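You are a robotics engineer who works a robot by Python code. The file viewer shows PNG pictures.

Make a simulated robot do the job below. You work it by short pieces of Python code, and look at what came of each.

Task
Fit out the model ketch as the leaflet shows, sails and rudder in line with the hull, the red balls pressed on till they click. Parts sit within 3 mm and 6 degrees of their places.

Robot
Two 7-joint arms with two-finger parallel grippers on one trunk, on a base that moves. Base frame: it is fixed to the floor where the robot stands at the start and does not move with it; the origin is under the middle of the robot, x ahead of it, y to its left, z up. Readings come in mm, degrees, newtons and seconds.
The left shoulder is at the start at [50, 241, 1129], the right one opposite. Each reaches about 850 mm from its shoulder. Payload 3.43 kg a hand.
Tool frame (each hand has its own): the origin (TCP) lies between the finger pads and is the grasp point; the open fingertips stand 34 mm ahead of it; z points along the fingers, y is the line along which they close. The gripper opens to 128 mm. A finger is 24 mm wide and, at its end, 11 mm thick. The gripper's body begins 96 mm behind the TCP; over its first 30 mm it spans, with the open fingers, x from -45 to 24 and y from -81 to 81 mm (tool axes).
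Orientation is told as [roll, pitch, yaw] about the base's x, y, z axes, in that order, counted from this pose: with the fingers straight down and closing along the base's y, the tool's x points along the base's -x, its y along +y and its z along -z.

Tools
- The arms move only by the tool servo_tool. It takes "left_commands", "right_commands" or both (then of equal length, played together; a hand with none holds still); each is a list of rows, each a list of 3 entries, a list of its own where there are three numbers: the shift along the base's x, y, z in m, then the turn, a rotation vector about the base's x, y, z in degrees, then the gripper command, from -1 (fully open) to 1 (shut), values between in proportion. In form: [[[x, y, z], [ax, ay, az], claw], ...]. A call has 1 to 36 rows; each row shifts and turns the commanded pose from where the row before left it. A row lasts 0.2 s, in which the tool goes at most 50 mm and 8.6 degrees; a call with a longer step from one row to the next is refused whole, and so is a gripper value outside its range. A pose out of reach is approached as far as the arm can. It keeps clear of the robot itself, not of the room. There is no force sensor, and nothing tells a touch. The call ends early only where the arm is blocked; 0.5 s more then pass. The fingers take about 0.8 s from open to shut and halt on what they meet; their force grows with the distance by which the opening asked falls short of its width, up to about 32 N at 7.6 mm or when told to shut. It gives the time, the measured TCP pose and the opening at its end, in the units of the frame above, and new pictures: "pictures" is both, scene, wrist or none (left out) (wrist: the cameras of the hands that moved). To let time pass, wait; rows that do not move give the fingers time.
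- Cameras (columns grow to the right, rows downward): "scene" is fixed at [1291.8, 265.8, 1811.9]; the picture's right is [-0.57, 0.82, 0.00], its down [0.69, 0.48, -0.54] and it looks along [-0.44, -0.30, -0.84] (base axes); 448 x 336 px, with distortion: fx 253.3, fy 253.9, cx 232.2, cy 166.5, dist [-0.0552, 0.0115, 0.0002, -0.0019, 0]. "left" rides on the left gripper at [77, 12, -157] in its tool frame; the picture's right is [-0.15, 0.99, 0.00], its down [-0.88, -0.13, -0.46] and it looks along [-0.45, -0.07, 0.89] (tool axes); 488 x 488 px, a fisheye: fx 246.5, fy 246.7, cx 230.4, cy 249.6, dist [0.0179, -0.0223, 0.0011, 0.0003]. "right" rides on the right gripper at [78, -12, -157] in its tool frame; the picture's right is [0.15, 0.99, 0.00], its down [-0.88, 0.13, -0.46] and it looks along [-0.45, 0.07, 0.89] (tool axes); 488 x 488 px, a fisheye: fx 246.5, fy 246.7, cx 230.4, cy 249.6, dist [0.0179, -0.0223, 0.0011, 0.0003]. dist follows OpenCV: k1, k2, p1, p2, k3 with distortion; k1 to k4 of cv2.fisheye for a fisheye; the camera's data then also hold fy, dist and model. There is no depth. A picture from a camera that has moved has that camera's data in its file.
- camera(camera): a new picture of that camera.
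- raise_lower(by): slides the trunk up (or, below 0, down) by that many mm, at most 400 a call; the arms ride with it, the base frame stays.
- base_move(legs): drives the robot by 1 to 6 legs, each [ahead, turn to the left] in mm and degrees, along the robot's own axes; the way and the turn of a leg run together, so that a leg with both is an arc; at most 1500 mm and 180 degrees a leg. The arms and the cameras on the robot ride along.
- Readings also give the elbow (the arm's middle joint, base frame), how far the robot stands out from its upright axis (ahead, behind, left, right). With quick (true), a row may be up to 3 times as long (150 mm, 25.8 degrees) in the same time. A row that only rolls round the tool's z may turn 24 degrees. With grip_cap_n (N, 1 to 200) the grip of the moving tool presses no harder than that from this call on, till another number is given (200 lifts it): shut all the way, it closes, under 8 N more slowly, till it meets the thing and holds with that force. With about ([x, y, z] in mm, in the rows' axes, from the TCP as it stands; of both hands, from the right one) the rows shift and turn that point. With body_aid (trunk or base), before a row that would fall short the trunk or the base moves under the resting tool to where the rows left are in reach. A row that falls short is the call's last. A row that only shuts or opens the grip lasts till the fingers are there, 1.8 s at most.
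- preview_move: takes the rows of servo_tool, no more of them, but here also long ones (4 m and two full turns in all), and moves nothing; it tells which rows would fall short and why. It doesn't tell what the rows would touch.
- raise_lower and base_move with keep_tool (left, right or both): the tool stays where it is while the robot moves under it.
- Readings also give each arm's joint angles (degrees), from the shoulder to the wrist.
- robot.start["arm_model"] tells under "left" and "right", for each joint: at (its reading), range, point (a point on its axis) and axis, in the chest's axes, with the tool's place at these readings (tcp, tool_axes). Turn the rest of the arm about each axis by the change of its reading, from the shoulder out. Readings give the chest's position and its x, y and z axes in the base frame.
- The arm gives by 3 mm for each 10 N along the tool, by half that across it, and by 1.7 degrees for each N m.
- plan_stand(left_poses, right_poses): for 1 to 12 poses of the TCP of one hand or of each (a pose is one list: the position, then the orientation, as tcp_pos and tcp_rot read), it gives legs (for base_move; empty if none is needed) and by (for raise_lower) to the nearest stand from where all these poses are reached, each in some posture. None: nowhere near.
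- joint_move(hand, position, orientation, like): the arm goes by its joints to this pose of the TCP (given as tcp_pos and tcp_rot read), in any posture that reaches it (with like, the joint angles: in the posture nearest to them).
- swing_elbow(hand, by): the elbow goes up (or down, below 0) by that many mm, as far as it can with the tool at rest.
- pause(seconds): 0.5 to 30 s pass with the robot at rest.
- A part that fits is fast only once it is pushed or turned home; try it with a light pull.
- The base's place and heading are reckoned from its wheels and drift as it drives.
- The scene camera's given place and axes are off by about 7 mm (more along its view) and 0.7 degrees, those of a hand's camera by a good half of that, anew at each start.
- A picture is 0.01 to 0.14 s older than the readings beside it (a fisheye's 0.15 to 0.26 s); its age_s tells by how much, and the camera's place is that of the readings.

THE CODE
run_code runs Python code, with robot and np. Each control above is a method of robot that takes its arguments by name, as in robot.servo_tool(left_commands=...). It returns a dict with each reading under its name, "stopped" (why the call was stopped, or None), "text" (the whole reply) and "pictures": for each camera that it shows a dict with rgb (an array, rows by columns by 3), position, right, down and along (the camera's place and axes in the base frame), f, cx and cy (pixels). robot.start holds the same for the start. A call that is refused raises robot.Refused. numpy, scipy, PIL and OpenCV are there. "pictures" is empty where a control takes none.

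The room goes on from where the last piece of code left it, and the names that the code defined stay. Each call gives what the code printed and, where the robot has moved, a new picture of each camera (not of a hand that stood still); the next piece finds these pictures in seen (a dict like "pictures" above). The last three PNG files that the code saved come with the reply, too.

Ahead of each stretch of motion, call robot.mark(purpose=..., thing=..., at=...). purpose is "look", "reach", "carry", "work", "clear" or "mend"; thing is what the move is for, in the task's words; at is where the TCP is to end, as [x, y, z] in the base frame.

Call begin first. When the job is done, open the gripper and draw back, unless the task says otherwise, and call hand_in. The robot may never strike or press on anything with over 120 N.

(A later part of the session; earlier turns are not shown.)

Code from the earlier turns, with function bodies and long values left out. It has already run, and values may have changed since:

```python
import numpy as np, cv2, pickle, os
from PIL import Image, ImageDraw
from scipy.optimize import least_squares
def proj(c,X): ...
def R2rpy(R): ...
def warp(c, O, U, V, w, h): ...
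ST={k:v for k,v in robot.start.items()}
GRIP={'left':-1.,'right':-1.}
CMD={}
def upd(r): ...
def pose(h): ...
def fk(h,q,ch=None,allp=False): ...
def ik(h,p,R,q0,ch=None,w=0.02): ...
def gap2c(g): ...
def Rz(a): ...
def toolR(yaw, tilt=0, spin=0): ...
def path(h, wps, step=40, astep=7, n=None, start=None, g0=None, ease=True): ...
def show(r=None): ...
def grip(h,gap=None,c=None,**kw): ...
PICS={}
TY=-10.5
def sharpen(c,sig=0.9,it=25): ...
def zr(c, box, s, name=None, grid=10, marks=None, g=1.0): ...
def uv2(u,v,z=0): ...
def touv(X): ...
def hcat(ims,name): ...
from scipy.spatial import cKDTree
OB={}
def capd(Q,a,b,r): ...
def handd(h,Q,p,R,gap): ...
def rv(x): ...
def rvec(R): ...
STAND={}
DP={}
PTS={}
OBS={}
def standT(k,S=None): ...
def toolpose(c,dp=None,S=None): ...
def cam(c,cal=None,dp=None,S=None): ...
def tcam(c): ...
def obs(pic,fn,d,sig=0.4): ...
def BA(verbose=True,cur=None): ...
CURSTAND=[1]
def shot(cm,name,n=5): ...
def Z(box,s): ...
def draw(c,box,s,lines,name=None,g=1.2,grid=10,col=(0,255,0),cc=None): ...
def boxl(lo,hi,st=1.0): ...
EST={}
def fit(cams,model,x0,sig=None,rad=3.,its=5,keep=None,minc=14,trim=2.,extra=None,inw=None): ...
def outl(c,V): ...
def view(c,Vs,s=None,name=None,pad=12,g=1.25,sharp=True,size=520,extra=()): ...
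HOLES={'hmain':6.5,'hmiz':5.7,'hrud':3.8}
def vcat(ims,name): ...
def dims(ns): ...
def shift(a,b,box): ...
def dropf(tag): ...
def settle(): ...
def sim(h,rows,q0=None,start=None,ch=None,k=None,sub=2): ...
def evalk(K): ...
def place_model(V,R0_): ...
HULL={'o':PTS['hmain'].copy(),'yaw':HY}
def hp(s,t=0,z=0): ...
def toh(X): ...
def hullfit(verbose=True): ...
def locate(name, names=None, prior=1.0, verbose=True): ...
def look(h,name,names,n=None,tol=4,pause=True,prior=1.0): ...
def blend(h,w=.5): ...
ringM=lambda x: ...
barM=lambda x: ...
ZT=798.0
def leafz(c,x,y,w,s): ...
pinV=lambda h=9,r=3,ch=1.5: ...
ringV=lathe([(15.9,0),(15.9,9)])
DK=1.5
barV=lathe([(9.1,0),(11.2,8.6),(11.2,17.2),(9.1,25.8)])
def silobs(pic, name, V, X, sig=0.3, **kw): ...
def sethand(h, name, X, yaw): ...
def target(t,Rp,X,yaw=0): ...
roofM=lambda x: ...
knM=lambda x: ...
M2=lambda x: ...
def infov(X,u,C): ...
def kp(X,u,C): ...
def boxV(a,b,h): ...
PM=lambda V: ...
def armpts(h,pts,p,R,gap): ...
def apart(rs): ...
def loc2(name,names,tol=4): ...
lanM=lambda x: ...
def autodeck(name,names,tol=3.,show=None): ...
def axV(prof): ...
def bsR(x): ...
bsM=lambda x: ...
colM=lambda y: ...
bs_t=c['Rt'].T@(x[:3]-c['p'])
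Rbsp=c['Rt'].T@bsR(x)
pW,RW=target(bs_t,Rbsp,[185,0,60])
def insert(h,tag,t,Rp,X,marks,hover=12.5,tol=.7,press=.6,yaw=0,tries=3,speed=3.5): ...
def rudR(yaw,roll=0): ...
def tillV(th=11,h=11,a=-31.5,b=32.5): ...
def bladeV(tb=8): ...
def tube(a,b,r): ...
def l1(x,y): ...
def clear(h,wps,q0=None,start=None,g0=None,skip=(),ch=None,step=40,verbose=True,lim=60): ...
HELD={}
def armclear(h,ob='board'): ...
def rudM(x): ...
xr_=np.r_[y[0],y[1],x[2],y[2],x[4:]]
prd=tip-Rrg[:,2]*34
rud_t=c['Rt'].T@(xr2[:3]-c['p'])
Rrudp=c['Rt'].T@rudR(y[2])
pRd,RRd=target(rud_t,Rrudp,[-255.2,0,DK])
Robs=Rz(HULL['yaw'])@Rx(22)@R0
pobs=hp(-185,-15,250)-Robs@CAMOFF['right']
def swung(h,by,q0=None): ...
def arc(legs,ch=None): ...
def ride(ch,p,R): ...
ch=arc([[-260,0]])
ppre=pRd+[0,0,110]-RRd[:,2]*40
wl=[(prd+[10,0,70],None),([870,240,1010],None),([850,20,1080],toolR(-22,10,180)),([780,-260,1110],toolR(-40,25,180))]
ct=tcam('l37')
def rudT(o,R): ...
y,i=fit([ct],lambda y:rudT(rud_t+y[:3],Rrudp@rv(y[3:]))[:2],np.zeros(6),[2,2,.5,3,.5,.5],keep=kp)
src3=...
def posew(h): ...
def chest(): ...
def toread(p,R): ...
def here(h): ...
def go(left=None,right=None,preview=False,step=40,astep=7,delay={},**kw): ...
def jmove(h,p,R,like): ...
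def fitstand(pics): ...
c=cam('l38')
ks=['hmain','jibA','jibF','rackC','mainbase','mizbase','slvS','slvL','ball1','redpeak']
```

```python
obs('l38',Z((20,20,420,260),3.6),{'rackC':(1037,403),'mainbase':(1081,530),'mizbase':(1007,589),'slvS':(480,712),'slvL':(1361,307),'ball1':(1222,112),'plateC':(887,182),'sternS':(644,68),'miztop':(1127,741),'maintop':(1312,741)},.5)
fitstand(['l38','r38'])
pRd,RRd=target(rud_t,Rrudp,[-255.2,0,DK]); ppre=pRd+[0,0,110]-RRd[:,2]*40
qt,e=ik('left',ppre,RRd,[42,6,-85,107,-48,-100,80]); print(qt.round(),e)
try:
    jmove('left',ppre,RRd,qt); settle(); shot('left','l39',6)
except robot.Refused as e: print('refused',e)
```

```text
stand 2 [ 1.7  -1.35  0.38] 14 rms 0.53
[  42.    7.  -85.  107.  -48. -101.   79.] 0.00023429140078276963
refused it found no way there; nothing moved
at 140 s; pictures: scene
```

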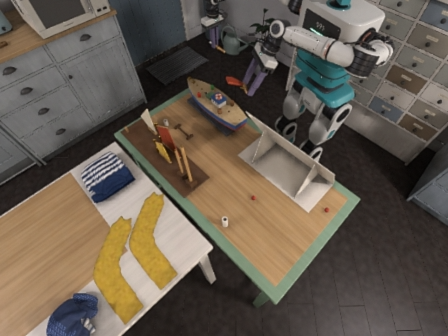

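```python
cp,cR=chest(); p0,R0_=here('left'); q0=np.array(ST['left_joint angles'])
for dz in(-150,-250):
    ch=(cp+[0,0,dz],cR); q,e=ik('left',p0,R0_,q0,ch); print('trunk',dz,q.round(),round(e,1))
    o2=clear('left',[([545,-150,1080],toolR(-20,60,-80)),(pRd+[0,0,105],RRd),(pRd+[0,0,24],RRd,None,25),(pRd,RRd,None,15)],q0=q,ch=ch)
    print('right reach',np.linalg.norm(pobs-Robs[:,2]*236-(ch[0]+cR@[50,-241,0])))
def dev(qa,qb):
    Pp=np.array([fk('left',qa+(qb-qa)*s)[0] for s in np.linspace(0,1,13)]); a,b=Pp[0],Pp[-1]
    return capd(Pp,a,b,0).max(),min(a[2],b[2])-Pp[:,2].min(),Pp
rs=np.random.RandomState(1); best=[]
for k in range(150):
    pt=uv2(rs.uniform(400,580),rs.uniform(-300,-60),rs.uniform(1030,1150)); Rt_=toolR(rs.uniform(-70,-14),rs.uniform(70,95),rs.uniform(-30,10))
    q,e=ik('left',pt,Rt_,[rs.uniform(30,75),10,-80,100,-50,-60,80])
    if e>1 or q[5]>-20: continue
    d,sink,Pp=dev(q0,q); L=np.linalg.norm(np.diff(Pp,axis=0),axis=1).sum()+np.linalg.norm(pt-ppre)
    best.append((round(L),round(d),round(sink),touv(pt).round().tolist(),q.round().tolist(),pt,Rt_,q))
best=[b for b in best if b[1]<150 and b[2]<35]; best.sort(key=lambda b:b[0])
for b in best[:6]: print(b[:5],R2rpy(b[6]).round())
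```

```text
trunk -150 [122.  16. -87.  81. -80.  90.  49.] 0.0
left 31 rows; end q [ 111.  -15. -137.  107. -147.  104.  -33.] elbow [ 401.  104. 1165.] maxerr 0.0 margins [ 36.   8.  10.  30.  17.  11. 125.] 
    {'board': (41, 'fing', 30), 'deck': (1, 'fing', 30), 'barrels': (37, 'fing', 29)}
right reach 534.6211876723052
trunk -250 [130.   8. -83.  60. -76. 100.  39.] 0.0
left 31 rows; end q [ 128.  -10. -129.  113. -138.   97.  -39.] elbow [ 372.  134. 1148.] maxerr 0.0 margins [ 26.  12.  18.  30.  26.  16. 124.] 
    {'board': (41, 'fing', 30), 'deck': (1, 'fing', 30), 'barrels': (37, 'fing', 29)}
right reach 572.1980118463811
(464, 126, 20, [478.0, -97.0, 1084.0], [57.0, 43.0, -88.0, 130.0, -35.0, -40.0, 96.0]) [-116.  -86.   47.]
(503, 145, 0, [528.0, -166.0, 1032.0], [41.0, 25.0, -75.0, 107.0, -46.0, -30.0, 97.0]) [-120.  -82.   54.]
(517, 146, 29, [497.0, -70.0, 1126.0], [68.0, 49.0, -87.0, 135.0, -16.0, -39.0, 98.0]) [-79. -78.  11.]
(602, 133, 30, [457.0, -135.0, 1130.0], [69.0, 33.0, -91.0, 133.0, -17.0, -53.0, 76.0]) [  83.  -80. -152.]
(653, 126, 8, [435.0, -205.0, 1066.0], [44.0, 16.0, -84.0, 118.0, -37.0, -51.0, 92.0]) [-100.  -75.   34.]
(718, 119, 10, [462.0, -284.0, 1075.0], [48.0, 3.0, -82.0, 100.0, -38.0, -46.0, 103.0]) [-102.  -67.   35.]
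at 140 s; pictures: none, as the robot has not moved
```

```python
b=best[0]; pt,Rt_,qm=b[5:8]
w3=[(pRd+[0,0,110]-RRd[:,2]*20,RRd),(pRd+[0,0,60],RRd),(pRd+[0,0,27],RRd,None,15)]
o2=clear('left',w3+[(pRd,RRd)],q0=qm,start=(pt,Rt_))
Vr=np.vstack([tillV(),bladeV()])@Rrudp.T+rud_t
pa=[fk('left',q0+(qm-q0)*s,None,True) for s in np.linspace(0,1,15)]
print({nm:round(min(min(min(v.min() for v in handd('left',Q,p,R,63).values()),cKDTree(Q).query(Vr@R.T+p)[0].min()) for p,R,pts in pa)) for nm,Q in OB.items() if nm in('board','deck','barrels','cabin')})
print('rudder to deck on the way',[round(cKDTree(OB['deck']).query(Vr@x[3].T+x[2])[0].min()) for x in o2])
try:
    jmove('left',pt,Rt_,qm)
    wr=[([400,-520,1060],None),(pobs,Robs)]; clear('right',wr)
    if go(left=w3,right=wr,preview=True):
        go(left=w3,right=wr); settle(); shot('left','l39',10); shot('right','r39',6)
        c=cam('r39'); zr(c,(90,0,260,200),5.5,'a.png',marks=proj(c,np.array([PTS[k] for k in HOLES])))
except robot.Refused as e: print('refused',e)
```

```text
left 14 rows; end q [ 39.   7. -89.  86. -50. -90.  97.] elbow [340. 233. 980.] maxerr 0.0 margins [105.  30.  58.  14. 114.  16.  75.] 
    {'board': (41, 'fing', 13), 'deck': (1, 'fing', 13), 'barrels': (37, 'fing', 13)}
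{'board': 77, 'deck': 95, 'cabin': 109, 'barrels': 90}
rudder to deck on the way [91, 83, 76, 69, 63, 58, 51, 45, 36, 4, 21, 34, 16, 3]
left jmove err [-0.2  0.4 -0.3] [-0.1 -0.1 -0. ] q [  69.   41. -102.  130.  -39.  -46.  108.] None
right 14 rows; end q [ 102.   24. -108.   74.  -91.   64.  -47.] elbow [ 305. -382. 1274.] maxerr 0.0 margins [58. 47. 34. 47. 73. 25. 86.] 
    {'cabin': (39, 'fing', 12), 'barrels': (56, 'fing', 13)}
hands apart (107, 0, 'body', 13)
14 rows: every row is in reach
left 14 rows at [ 543.6 -177.1  945.6] err [-0.8  1.5 -0.3] [0.1 0.  0.3] gap 62.9 q [ 48.   8. -96.  91. -40. -98.  99.] el [ 375.  231. 1013.]
right 14 rows at [ 595.  -342.8 1011.2] err [1.9 1.9 0.3] [-0.1 -0.3 -0.2] gap 8.6 q [ 101.   24. -107.   74.  -92.   65.  -46.] el [ 305. -379. 1270.]
at 149 s; pictures: scene, right, left, a.png
```

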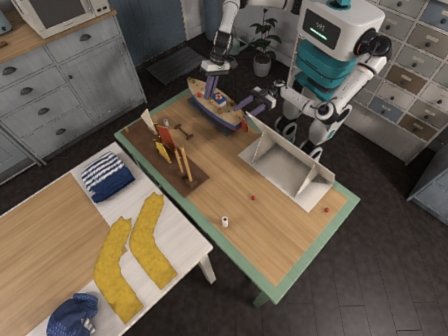

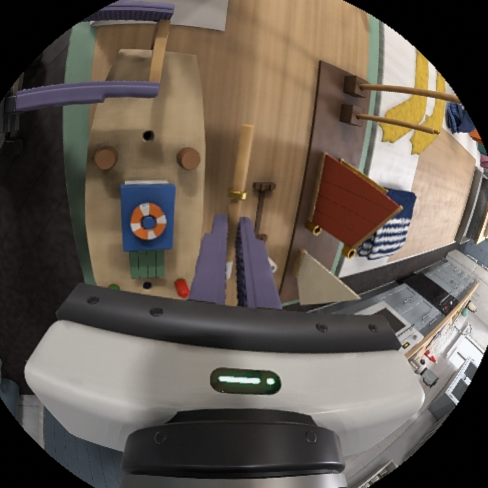

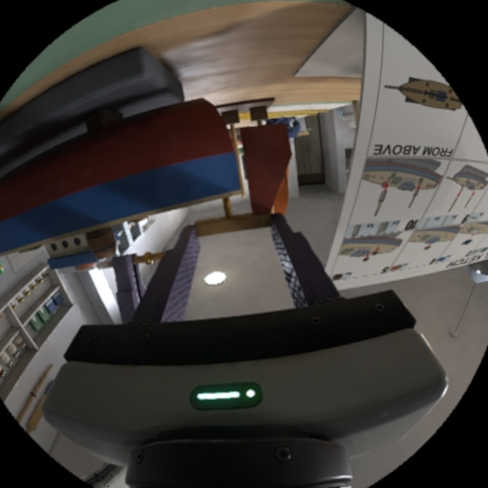

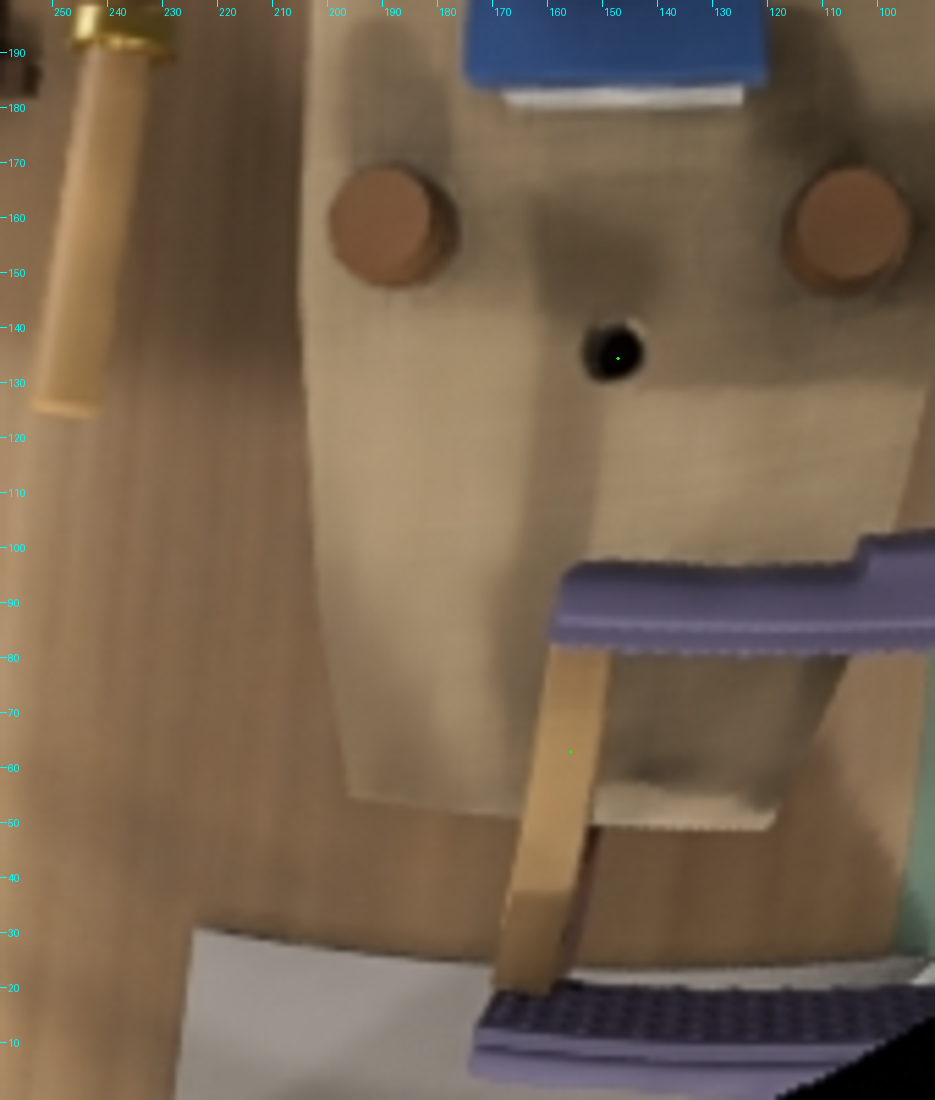

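```python
PTS['stP']=hp(-269.4,37.7,DK); PTS['stS']=hp(-269.3,-38.2,DK)
z=Z((90,0,260,200),5.5); obs('r39',z,{'stP':(350,795),'stS':(773,829),'plateC':(194,929)},.4)
print(autodeck('r39',['hmiz','hmain']))
for nm,t in(('bS',-40.1),('bP',39.8)):
    PTS[nm]=hp(-160.3,t,DK+12.9); print(silobs('r39',nm,barV-[0,0,12.9],PTS[nm],minc=8))
PTS['ringTop']=hp(-104.7,0,44.5); print(silobs('r39','ringTop',ringV-[0,0,4.5],PTS['ringTop'],.5))
locate('r39',prior=2); cr=cam('r39')
print({b:(proj(cr,PTS[b])-v[0]).round(1).tolist() for (a,b),v in OBS.items() if a=='r39'})
pl_,Rl_=toolpose(PICS['l39']); x0=toh(pl_+Rl_@rud_t); print('by left hand',x0,rvec(Rz(-HULL['yaw'])@Rl_@Rrudp))
a_,b_=xr_[7],xr_[8]
TT=lambda x:np.array([[X,Y,11.3] for X in(a_,b_) for Y in(-x[3]/2,x[3]/2)])@Rz(HULL['yaw']+x[2]).T+hp(x[0],x[1],x0[2])
x,i=fit([cr],TT,[x0[0],x0[1],0,11],[3,3,3,2],minc=8); print('tiller',x,i['mad'],i['sd'])
cl=cam('l39'); deckl=np.array([hp(-269.4,t,DK) for t in np.arange(-38,38,2)]+[hp(s,-np.interp(s,[-269.4,-160],[38.2,61]),DK) for s in np.arange(-269,-230,2)])
hcat([view(cr,TT(x),size=600,pad=8),draw(sharpen(cl,.9,8),(195,95,300,240),6,[outl(cl,V) for V in rudT(pl_+Rl_@rud_t,Rl_@Rrudp)]+[deckl],g=1.8)],'a.png')
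```

```text
{'hmiz': [1.1, 0.9, np.float64(5.4)], 'hmain': [0.8, 0.5, np.float64(5.8)]}
(array([1. , 0.9]), 0.26)
(array([1.3, 1.2]), 0.16)
(array([0.7, 0.4]), 0.29)
r39 8 pts rms 0.4 dp [-0.36  1.23 -0.65 -0.12  0.19 -0.04] vs cmd [1.48 3.28 0.6 ]
{'stP': [0.3, -0.1], 'stS': [1.1, 0.0], 'plateC': [-0.5, 0.5], 'hmiz': [-0.3, -0.0], 'hmain': [0.1, 0.0], 'bS': [-0.1, 0.1], 'bP': [-0.1, -0.4], 'ringTop': [0.2, 0.6]}
by left hand [-256.38   -0.49   28.67] [-0.06  0.04  0.08]
tiller [-256.24   -0.26    0.25   14.27] 0.31 [0.21 0.07 0.2  0.13]
at 149 s; pictures: a.png
```

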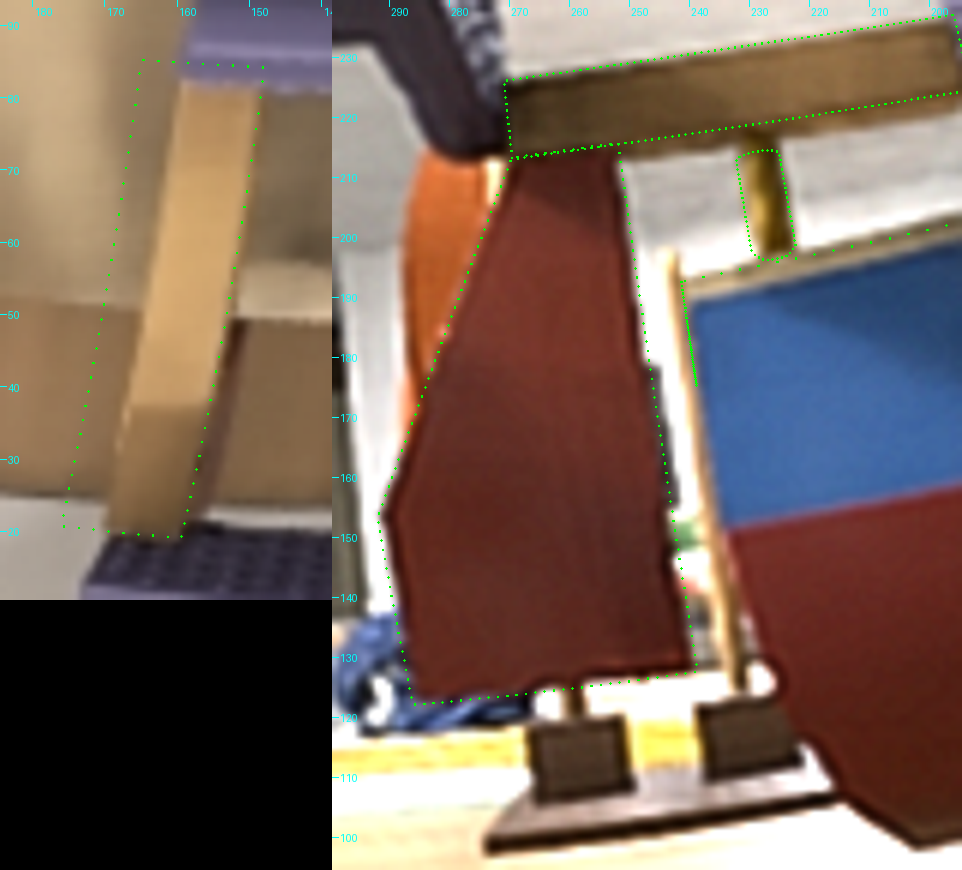

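```python
def htop(c,z,sr,tr,s,marks=(),g=1.3):
    # hull-frame top view: bow up, port left
    w=int((tr[1]-tr[0])*s); h=int((sr[1]-sr[0])*s); Rh_=Rz(HULL['yaw'])
    im=Image.fromarray(np.clip(warp(c,hp(sr[1],tr[1],z),-Rh_[:,1]/s,-Rh_[:,0]/s,w,h)*g,0,255).astype(np.uint8)); d=ImageDraw.Draw(im)
    for t in range(int(np.ceil(tr[0]/5))*5,int(tr[1]),5): X=(tr[1]-t)*s; d.line([X,0,X,8],fill=(0,255,255)); d.text((X+2,8),str(t),fill=(0,255,255))
    for q in range(int(np.ceil(sr[0]/10))*10,int(sr[1]),10): Y=(sr[1]-q)*s; d.line([0,Y,8,Y],fill=(0,255,255)); d.text((10,Y-5),str(q),fill=(0,255,255))
    for m in marks: X=(tr[1]-m[1])*s; Y=(sr[1]-m[0])*s; d.ellipse([X-1.5,Y-1.5,X+1.5,Y+1.5],fill=(0,255,0))
    return im
TB=lambda x,z0:np.array([[X,Y,Z_] for X in(a_,b_) for Y in(-x[3]/2,x[3]/2) for Z_ in(0,11.3)])@Rz(HULL['yaw']+x[2]).T+hp(x[0],x[1],z0)
x,i=fit([cr],lambda x:TB(x,x0[2]),[x0[0],-2.5,0,9],[.1,3,3,1],minc=8,rad=2,keep=kp); print('tiller',x,i['mad'],i['sd'])
hcat([view(cr,TB(x,x0[2]),size=600,pad=8),htop(cr,x0[2]+11.3,(-295,-215),(-20,20),8),htop(cr,DK,(-280,-165),(-45,45),5.5,marks=[(-180,0),(-255,0),(-269.4,38),(-269.4,-38)])],'a.png')
```

```text
tiller [-256.4    -2.42    0.32    8.92] 0.17 [0.1  0.04 0.15 0.09]
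at 149 s; pictures: a.png
```

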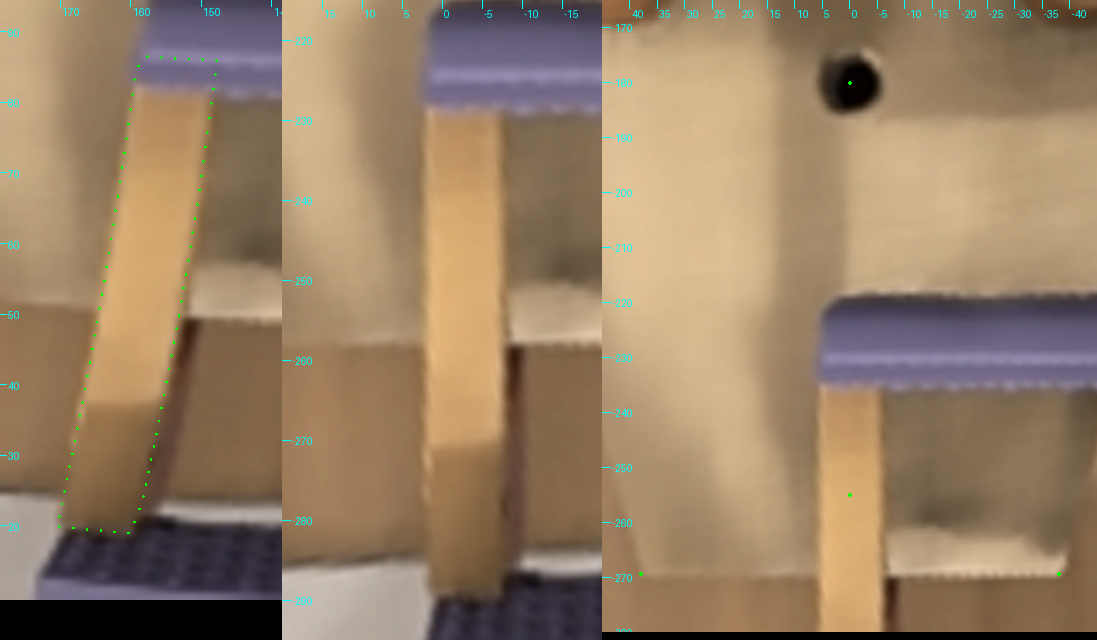

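```python
def rudmeas(tag,prev):
    settle(); shot('right','r'+tag,5); shot('left','l'+tag,6); DP['r'+tag]=DP['r39'].copy()
    cr=cam('r'+tag); sh_=shift(PICS['r39'],PICS['r'+tag],(95,140,205,260))
    p,R=toolpose(PICS['l'+tag]); x0=toh(p+R@rud_t)
    x,i=fit([cr],lambda x:TB(x,x0[2]),[x0[0],prev,0,9],[.1,3,3,.3],minc=8,rad=2,keep=kp); cl=cam('l'+tag)
    print('right cam shift',sh_,'by hand',x0.round(2),'tiller across/yaw',x[1:3].round(2),i['mad'])
    hcat([view(cr,TB(x,x0[2]),size=500,pad=8),draw(sharpen(cl,.9,8),(195,95,300,240),4.5,[outl(cl,V) for V in rudT(p+R@rud_t,R@Rrudp)]+[deckl],g=1.8)],'a.png')
    return x0,x
rud_t,_=sethand('left','l39',[-256.3,-2.6,x0[2]],0); blend('left',.5)
pRd,RRd=target(rud_t,Rrudp,[-255.3,0.1,DK],-.2)
go(left=[(pRd+[0,0,21],RRd,None,6)]); x0,x=rudmeas('40',0)
```

```text
left 3 rows at [ 547.  -178.6  940.1] err [0.4 0.2 0.2] [-0.1 -0.1 -0.2] gap 62.9 q [ 48.   8. -96.  90. -40. -96. 100.] el [ 374.  231. 1011.]
right cam shift [ 0.09 -0.13] by hand [-255.85    0.26   22.04] tiller across/yaw [ 0.47 -0.26] 0.15
at 150 s; pictures: scene, left, a.png
```

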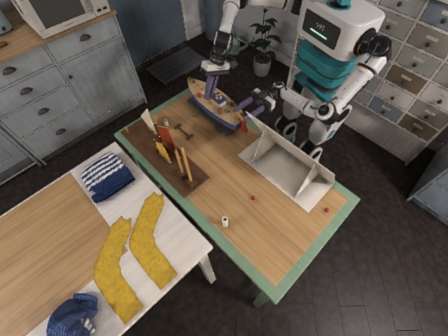

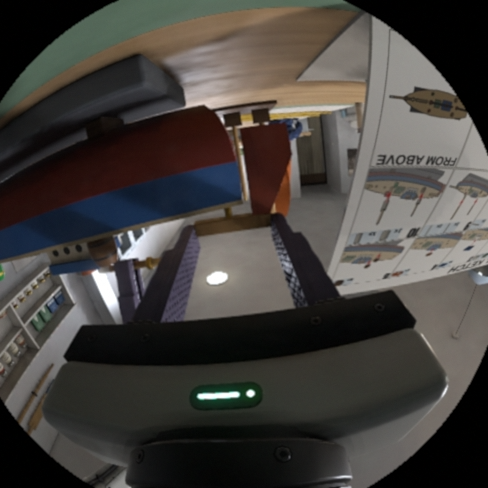

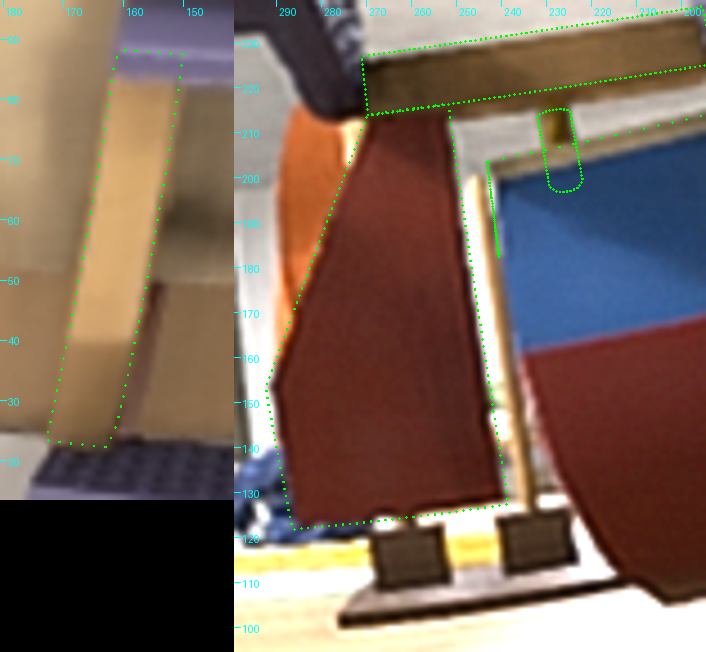

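```python
def side(c,t,sr,zr_,s,g=2.):
    # view of the plane across=t from starboard: bow right
    Rh_=Rz(HULL['yaw']); w=int((sr[1]-sr[0])*s); h=int((zr_[1]-zr_[0])*s)
    im=Image.fromarray(np.clip(warp(c,hp(sr[0],t,zr_[1]),Rh_[:,0]/s,[0,0,-1/s],w,h)*float(g),0,255).astype(np.uint8)); d=ImageDraw.Draw(im)
    stp=2 if s>15 else 10
    for q in range(int(np.ceil(sr[0]/stp))*stp,int(sr[1]),stp): X=(q-sr[0])*s; d.line([X,0,X,8],fill=(0,255,255)); d.text((X+2,8),str(q),fill=(0,255,255))
    for q in range(int(np.ceil(zr_[0]/stp))*stp,int(zr_[1]),stp): Y=(zr_[1]-q)*s; d.line([0,Y,8,Y],fill=(0,255,255)); d.text((10,Y-5),str(q),fill=(0,255,255))
    return im
cs_=[sharpen(cam(k),.9,10) for k in('l39','l40')]
hcat([side(c,-38.2,(-276,-260),(-14,6),22) for c in cs_]+[side(cs_[0],-2.6,(-264,-248),(8,32),22,1.5),side(cs_[1],.3,(-264,-248),(4,28),22,1.5)],'a.png')
```

```text
at 150 s; pictures: a.png
```

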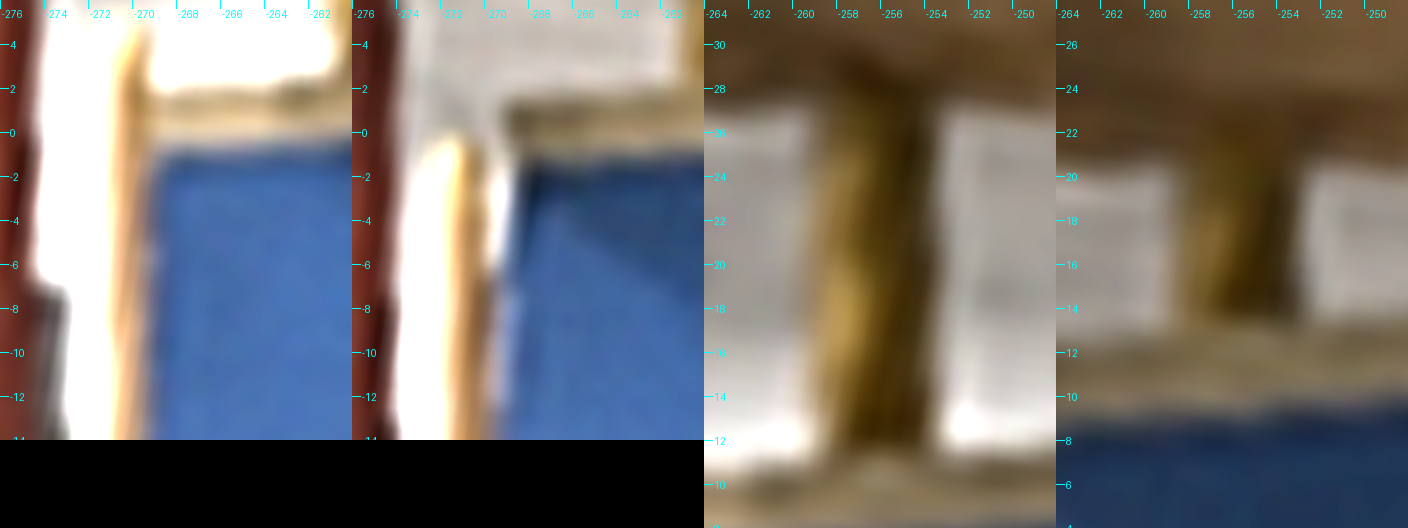

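```python
d=Rz(HULL['yaw'])@[0.7,-0.15,0]
go(left=[(pRd+d+[0,0,20],RRd,None,1.5),(pRd+d+[0,0,12],RRd,None,3)]); x0,x=rudmeas('41',0)
if x0[2]<DK+13.5:
    go(left=[(pRd+d+[0,0,0.2],RRd,None,4)]); x0,x=rudmeas('42',0)
```

```text
left 5 rows at [ 545.5 -179.6  930.9] err [-0.8 -0.1 -0. ] [-0.  -0.  -0.3] gap 62.9 q [ 47.   7. -97.  88. -41. -96. 101.] el [ 371.  234. 1006.]
right cam shift [ 0.08 -0.19] by hand [-254.41   -0.87   13.51] tiller across/yaw [-0.24 -0.04] 0.14
left 4 rows at [ 545.1 -179.1  919.6] err [-1.2  0.4  0.5] [-0.1 -0.1  0. ] gap 62.9 q [ 46.   7. -97.  86. -42. -95. 102.] el [ 365.  228. 1003.]
right cam shift [ 0.17 -0.07] by hand [-254.11   -0.64    2.19] tiller across/yaw [ 0.14 -0.13] 0.22
at 154 s; pictures: scene, left, a.png
```

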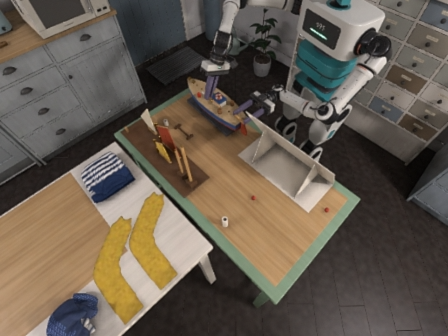

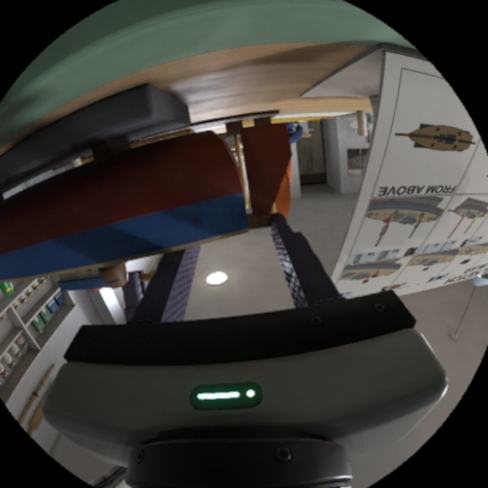

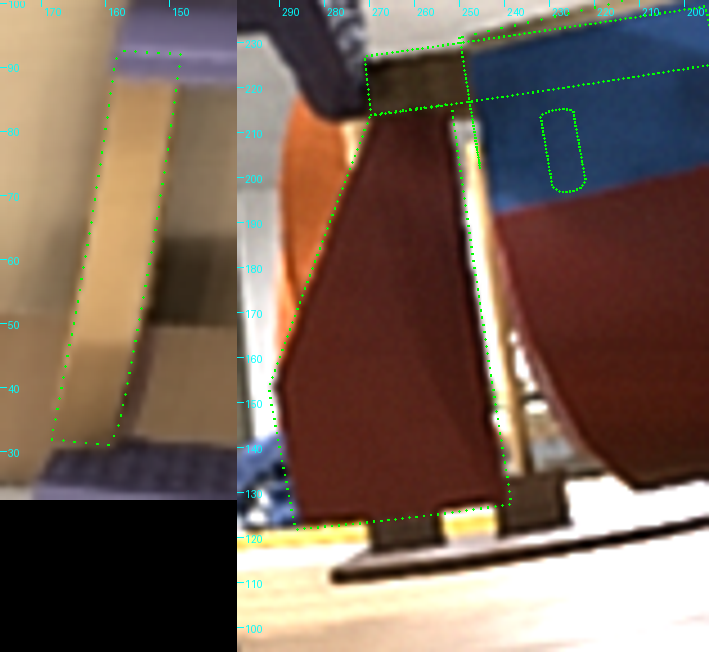

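```python
HELD['left']=None
OB['rudderP']=np.vstack([boxl([-33,-4.5,0],[30,4.5,11],3),boxl([-54,-4,-70],[-18,4,0],5)])@Rz(HULL['yaw']).T+hp(-255.3,0,DK)
p0=CMD['left'][0]; blend('left',0)
pcar=uv2(545,-15,1160); Rcar=toolR(TY-20,50)
wl=[(p0-RRd[:,2]*30+[0,0,3],None,None,20),(p0-RRd[:,2]*50+[0,0,60],None),(uv2(530,-50,1080),toolR(TY-15,65)),(pcar,Rcar)]
o=clear('left',wl,g0=gap2c(80)); print(np.array([x[0] for x in o[::3]]).round())
q,el=swung('left',200,o[-1][0]); print(q.round(),touv(el))
cp,cR=chest(); pW2=pW-cR[:,0]*260
wr=[(pobs+[-60,-40,50],None),([380,-520,1050],None),(pW2,RW)]; o3=clear('right',wr)
ch=arc([[260,0]]); st=ride(ch,pcar,Rcar); print(touv(st[0]),touv(ch[0]))
def mastpose(base,z,yaw,tilt=50,d=26): R=toolR(TY+yaw,tilt); return np.array([base[0],base[1],z])-R[:,2]*d,R
pm,Rm=mastpose(PTS['mizbase'],930,-15)
o2=clear('left',[(pm-Rz(TY-15)@[70,0,0],Rm,gap2c(40)),(pm,Rm)],q0=q,start=st,ch=ch,g0=gap2c(40))
pz,Rzz=mastpose(hp(-180,0,0),903+95,-135)
o4=clear('left',[(pm+[0,0,130],None),(uv2(760,-110,1100),toolR(TY-80,50)),(pz+[0,0,70],Rzz),(pz,Rzz)],q0=o2[-1][0],start=(pm,Rm),ch=ch,g0=gap2c(10)); print(np.array([x[0] for x in o4[::4]]).round())
```

```text
left 11 rows; end q [  73.   20.  -54.  124.   37. -111.   63.] elbow [ 445.  286. 1145.] maxerr 0.0 margins [ 97.  30.  49.  16. 120.   4.  70.] 
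    {'board': (35, 'fing', 0), 'deck': (4, 'fing', 0), 'barrels': (27, 'fing', 0), 'rudderP': (6, 'fing', 0)}
[[  45.    7.  -98.   87.  -43.  -96.  102.]
 [  45.    8.  -94.  103.  -43. -104.   89.]
 [  48.   13.  -73.  124.  -18. -104.   68.]
 [  69.   19.  -56.  126.   29. -111.   64.]]
[117.  31. -99. 124.  62. -79.  91.] [ 416.65  342.04 1345.68]
right 14 rows; end q [ 112.   87. -113.   98.  -89.   89.  -89.] elbow [  15. -526. 1227.] maxerr 0.0 margins [57. 50. 34. 39. 72. 26. 83.] 
    {'cabin': (48, 'fing', 0)}
[ 799.53  -68.31 1160.04] [ 301.75  -24.3  1221.55]
left 9 rows; end q [  92.   22. -115.   93.   34.  -58.   97.] elbow [ 709.  236. 1223.] maxerr 0.0 margins [ 55.  45.  31.  20. 106.  37.  69.] 
    {'board': (-5, 'cam', 3), 'main': (21, 'fing', 8), 'miz': (18, 'fing', 8)}
left 24 rows; end q [ 86.  31. -95. 105. 129. -55. -65.] elbow [ 699.  283. 1198.] maxerr 0.0 margins [56. 45. 33. 27. 31. 53. 77.] 
    {'board': (11, 'body', 23), 'main': (36, 'fing', 0), 'miz': (3, 'fing', 1), 'cabin': (54, 'fing', 23), 'barrels': (59, 'fing', 23)}
[[  94.   22. -114.   94.   36.  -59.   95.]
 [ 107.   29. -109.  103.   51.  -58.   81.]
 [ 111.   39. -111.  115.   61.  -39.   57.]
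 [ 113.   44. -111.  117.   98.  -28.    6.]
 [ 100.   43.  -97.  113.  123.  -42.  -35.]
 [  93.   33.  -91.  107.  133.  -57.  -57.]]
at 154 s; pictures: none, as the robot has not moved
```

```python
robot.mark(purpose='clear',thing='rudder',at=pcar.tolist())
grip('left',gap=80); settle(); shot('right','r43',5); DP['r43']=DP['r39'].copy(); cr=cam('r43')
x,i=fit([cr],lambda x:TB(x,DK),[-255.3,0,0,9],[2,3,3,.3],minc=8,rad=2); print('tiller',x,i['mad']); view(cr,TB(x,DK),size=500,pad=20,name='a.png')
if go(left=wl,right=wr,preview=True):
    go(left=wl,right=wr); upd(robot.swing_elbow(hand='left',by=200)); show(); armclear('left')
    p,R,pts=fk('left',ST['left_joint angles'],allp=True); cp,cR=chest()
    print([ (s,round(min(min(v.min() for v in handd('left',OB['board']-cR[:,0]*s,p,R,80).values()),capd(OB['board']-cR[:,0]*s,pts[3],pts[5],42).min()))) for s in range(0,280,40)])
```

```text
left gap 79.8 [544.5, -178.4, 919.0] None
tiller [-256.51    0.29    0.22    8.88] 0.11
hands apart (121, 0, 'fing', 0)
14 rows: every row is in reach
left 14 rows at [ 533.8 -114.5 1161. ] err [ 0.6 -0.4  1. ] [0.1 0.2 0.3] gap 79.8 q [  68.   16.  -49.  123.   32. -115.   58.] el [ 442.  270. 1123.]
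right 14 rows at [ 209.4 -607.   984.7] err [ 0.6 -4.5 -1.9] [ 0.3 -0.1 -0. ] gap 8.6 q [ 109.   87. -110.   97.  -89.   89.  -89.] el [  15. -526. 1226.]
left [ 532.9 -112.5 1161.4] [ -0.1 -50.2 -30.8] gap 79.8 q [110.9, 30.9, -92.1, 123.6, 59.5, -83.6, 88.0] el [486.0, 259.9, 1319.3]
right [ 204.1 -601.9  984.6] [   0.1    0.3 -104.3] gap 8.6 q [109.3, 87.2, -110.2, 96.6, -89.0, 89.0, -89.3] el [-81.2, -519.4, 1225.6]
t 160.5 base [53.0, 25.7, -22.9] chest [52.1, 24.6, 1221.4] stopped None
left board {'fing': 100, 'body': 214, 'cam': 284, 'wrist': 262, 'fore': 298, 'upper': 292}
[(0, 100), (40, 73), (80, 61), (120, 73), (160, 98), (200, 123), (240, 118)]
at 160 s; pictures: scene, right, left, a.png
```

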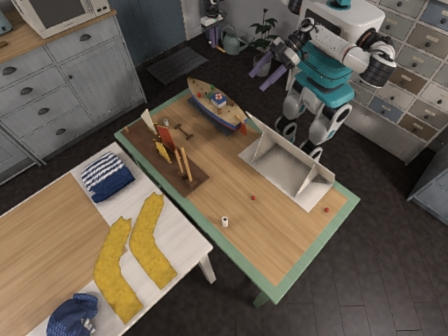

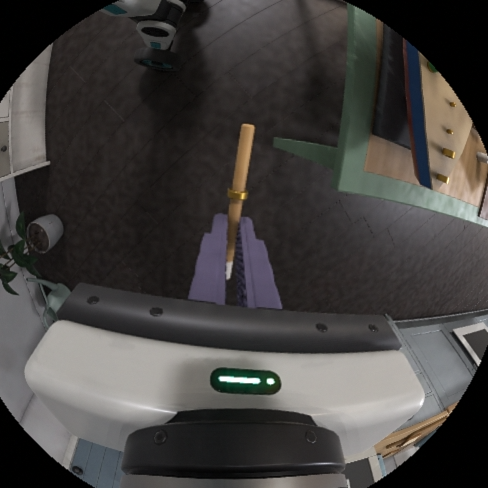

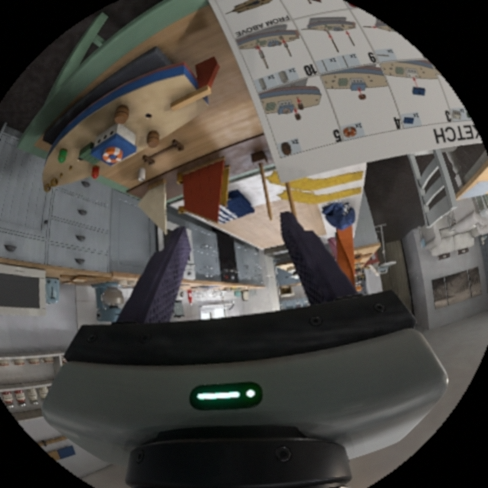

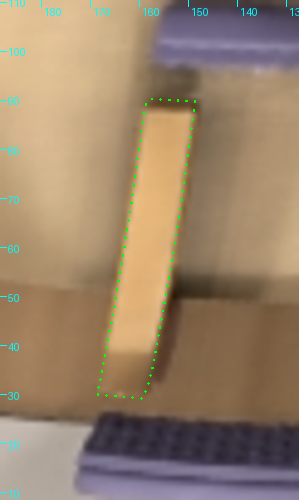

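```python
robot.mark(purpose='carry',thing='bowsprit',at=pW.tolist())
upd(robot.base_move(legs=[[262,0]])); EST.clear(); CMD.clear(); STAND[3]=STAND[2]*0; CURSTAND[0]=3; show(); print(touv(ST['chest position']))
settle(); shot('right','r44',6); shot('left','l44',8)
cr=cam('r44'); cl=cam('l44')
ringb=axV([(9.15,-4),(9.15,4)])@Rz(HULL['yaw']).T
PTS['rgA']=hp(105.6,-.1,9.8); PTS['rgF']=hp(140.5,0,9.8)
hcat([zr(cr,(200,0,310,140),6,None,marks=proj(cr,np.array([PTS[k] for k in('rgA','rgF','jibF')]))),zr(sharpen(cl,.9,8),(60,20,340,260),3.5,None,marks=proj(cl,np.array([PTS[k] for k in('rackC','mainbase','mizbase','miztop','redpeak','slvS','jibtop')])),grid=20)],'a.png')
```

```text
left [ 778.1 -218.7 1160.7] [  0.  -50.  -31.1] gap 79.8 q [110.7, 31.0, -91.8, 123.5, 59.7, -83.6, 87.7] el [730.7, 154.8, 1319.2]
right [ 447.2 -705.1  984.9] [   0.     0.2 -104.6] gap 8.6 q [109.4, 87.3, -110.2, 96.6, -88.9, 89.0, -89.3] el [159.8, -616.0, 1223.7]
t 162.7 base [299.1, -74.7, -23.4] chest [297.8, -77.0, 1221.0] stopped None
[ 306.85  -21.44 1221.  ]
at 163 s; pictures: scene, right, left, a.png
```

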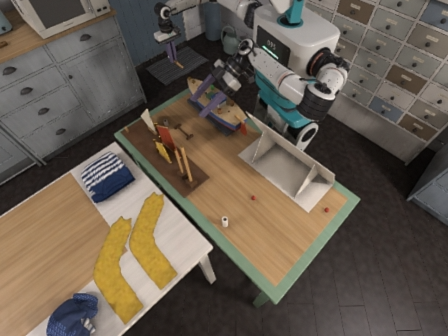

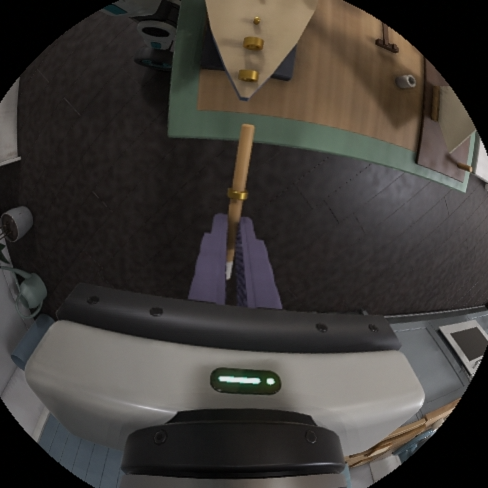

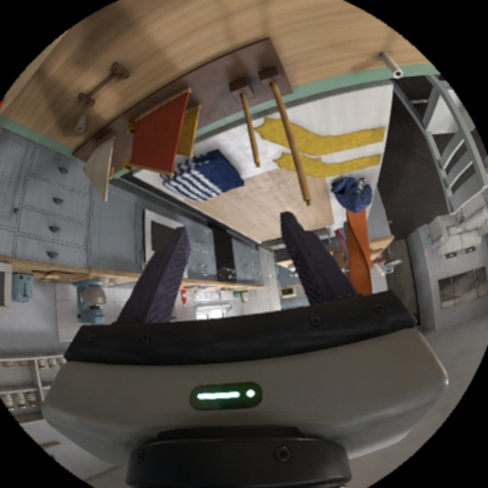

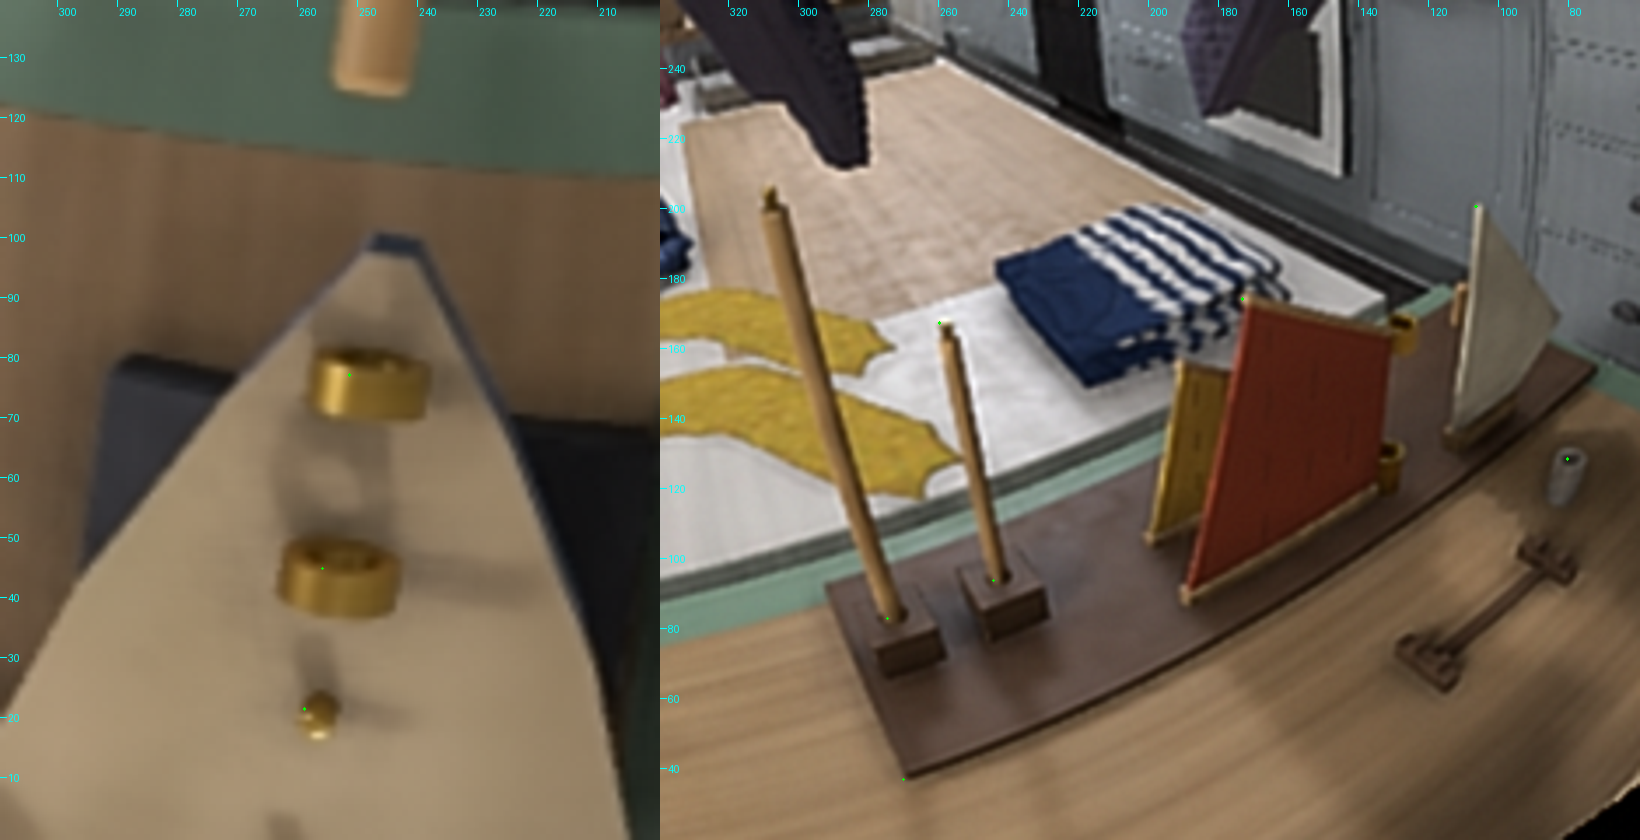

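```python
z=Z((60,20,340,260),3.5); obs('l44',lambda x,y:z(x-660,y),{'rackC':(909,774),'mainbase':(894,616),'mizbase':(999,578),'miztop':(945,323),'maintop':(770,188),'redpeak':(1247,297),'slvS':(1571,459),'jibtop':(1479,204)},.5)
print(autodeck('r44',['jibF'],tol=5)); 
for k in('rgA','rgF'): print(silobs('r44',k,ringb,PTS[k],rad=5))
fitstand(['l44','r44'])
for n in('hull1','hull2','r15','l15','l20','l33','green_in','r33','r44','r38'):
    if n=='r33': autodeck(n,['jibF'])
    print(n,[silobs(n,k,ringb,PTS[k],rad=2.5,keep=infov) for k in('rgA','rgF')])
for k in list(OBS):
    if k[1] in('stP','stS','bS','bP','ringTop'): OBS.pop(k)
SD,RES=BA(); hullfit(); print({k:toh(PTS[k]).round(2).tolist() for k in('rgA','rgF')})
def bsT(x): return [axV([(4.5,0),(4.5,132.3)])@(Rbsp@rv([0,x[3],x[4]])).T+bs_t+x[:3]]
ct=tcam('r33'); cr=cam('r33'); 
def intool(c,ref):
    d=dict(c); d['position']=ref['Rt'].T@(c['position']-ref['p'])
    for k in('right','down','along'): d[k]=ref['Rt'].T@c[k]
    return d
cs_=[ct,intool(cam('l33'),cr),intool(cam('green_in'),cr)]
x,i=fit(cs_,bsT,np.zeros(5),[2,2,2,2,2],keep=kp,rad=2.5); print(x,i['mad'],i['sd']); hcat([view(c,bsT(x),size=450,pad=5) for c in cs_],'a.png')
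```

```text
{'jibF': [-2.5, -0.6]}
(array([-2.9, -0.9]), 0.12)
(array([-3.1, -0.7]), 0.14)
stand 3 [ 0.15 -0.18  0.56] 10 rms 0.39
hull1 [(array([ 0.2, -0.2]), 0.22), (array([0.4, 0.3]), 0.19)]
hull2 [(array([-0.2, -0.3]), 0.17), (array([0.1, 0.1]), 0.25)]
r15 [(array([ 0.6, -0. ]), 0.36), (array([ 0., -0.]), 0.1)]
l15 [(array([-0.1, -0.2]), 0.15), (array([-0. ,  0.2]), 0.11)]
l20 [(array([-0.2, -0.1]), 0.18), (array([2. , 1.1]), 0.73)]
l33 [(array([-0.2,  0.2]), 0.18), (array([0.1, 0.4]), 0.19)]
green_in [(array([-0.5,  0.2]), 0.27), (array([-0.1,  0.7]), 0.29)]
r33 [(array([-0.5, -0.2]), 0.15), (array([-1. , -0.1]), 0.13)]
r44 [(array([-0.1, -0.4]), 0.14), (array([-0. , -0.2]), 0.15)]
r38 [(array([-1.8, -0.3]), 0.17), (array([ 0. , -0.4]), 0.15)]
rms px 0.25 big {('hull1', 'sternP'): [-1.9, -0.0], ('hull1', 'roof3'): [1.3, -0.0], ('hull1', 'woodFL'): [1.4, 0.8], ('l20', 'rgF'): [1.9, 0.4], ('l38', 'miztop'): [-1.0, -1.0], ('l38', 'maintop'): [-1.4, -1.0]}
left [ 4.09 -0.46 -5.05  0.32  0.07  0.44] [0.47 0.41 0.52 0.09 0.09 0.05]
right [ 2.64 -0.54 -9.24 -0.02 -0.05  0.33] [0.33 0.31 0.52 0.06 0.07 0.04]
scene [-5.6  -1.49 -6.03 -0.04 -0.16  0.03] [3.67 3.58 3.45 0.2  0.22 0.1 ]
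stand 0 [ 0.02 -0.44 -0.16] [0.88 0.75 0.11]
stand 2 [ 1.62 -1.07  0.31] [0.47 0.41 0.09]
stand 3 [ 0.41 -0.05  0.47] [0.71 0.54 0.12]
{'o': array([ 514.23, -435.57,  903.2 ]), 'yaw': np.float64(-103.80423654869486)} {'hmain': [-0.0, 0.3, 0.0], 'hmiz': [-180.1, 0.1, -0.5], 'hrud': [-255.3, 0.0, -0.1], 'barP': [-159.8, 39.8, 4.5], 'barS': [-159.7, -40.5, 4.9], 'cabA': [-119.6, -0.1, 4.1], 'cabF': [-89.5, -0.1, 4.6], 'hatA': [-51.6, -0.3, 5.1], 'hatF': [-31.8, -0.0, 4.6], 'lanP': [0.1, 42.8, 5.1], 'lanS': [0.3, -43.2, 4.5], 'jibA': [35.2, -0.2, 5.0], 'jibF': [75.3, -0.2, 4.9]}
{'rgA': [105.29, -0.1, 9.43], 'rgF': [140.31, 0.05, 10.11]}
[-0.06 -0.16  1.93 -0.6   0.27] 0.43 [0.21 0.09 0.27 0.31 0.08]
at 163 s; pictures: a.png
```

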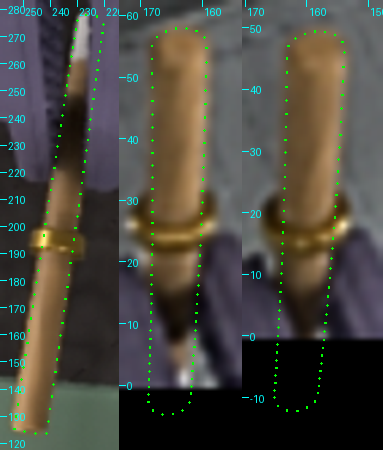

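```python
cams=[cam(k) for k in('r4','r8','r11','r15','r23','r25','red_in','r30','hull1','l15','l20','r31')]
x,i=fit(cams,bsM,[739,-358.5,817.5,-100.8,0,132.4,4.5],[3,3,3,3,2,5,1],keep=kp,rad=2); print('on cradle',x,i['mad'],i['sd']); Lb=x[5]; zb=x[2]
x,i=fit([cam(k) for k in('r4','r5','r6','r8','r11','r12','r15','l15')],lambda x:barV+x,[660.7,-474.4,ZT],[3,3,2],minc=8,keep=infov); print('barrel1',x)
def bsT(x,L=None,r=4.5): return [axV([(r,0),(r,L or Lb)])@(Rbsp@rv([0,x[3],x[4]])).T+bs_t+x[:3]]
for n in('r32','r33','r44'):
    x,i=fit([tcam(n)],bsT,np.zeros(5),[2,2,4,.2,2],keep=kp,rad=2.5); print(n,x,i['mad'],i['sd'])
c=cam('r32'); print('from cradle height: dz',(c['p'][2]-zb)-bs_t[2])
print([(n,DP[n].round(1).tolist(),[b for a,b in OBS if a==n]) for n in('r33','l33','green_in')])
hcat([view(tcam('r44'),bsT(x),size=900,pad=5),view(tcam('r32'),bsT(x),size=900,pad=5)],'a.png')
```

```text
on cradle [ 738.62 -358.64  818.17 -100.73   -0.26  132.04    4.55] 0.27 [0.08 0.1  0.17 0.06 0.13 0.16 0.02]
barrel1 [ 660.59 -473.94  799.52]
r32 [-0.33 -0.47 -9.01 -0.01 -0.04] 0.25 [0.19 0.13 1.83 0.2  0.08]
r33 [ -0.55  -0.66 -12.99  -0.    -0.06] 0.2 [0.21 0.11 1.5  0.2  0.08]
r44 [ -0.55  -0.65 -12.58  -0.01  -0.04] 0.18 [0.17 0.11 1.48 0.2  0.08]
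from cradle height: dz -1.3473488166971102
[('r33', [0.3, -0.0, 0.1, 0.0, -0.0, -0.0], ['jibF', 'rgA', 'rgF']), ('l33', [0.4, 0.5, 0.0, 0.0, -0.0, 0.0], ['jibA', 'jibF', 'hmain', 'rgA', 'rgF']), ('green_in', [-0.1, 0.3, -0.1, 0.0, 0.0, 0.0], ['jibA', 'jibF', 'hmain', 'rgA', 'rgF'])]
at 163 s; pictures: a.png
```

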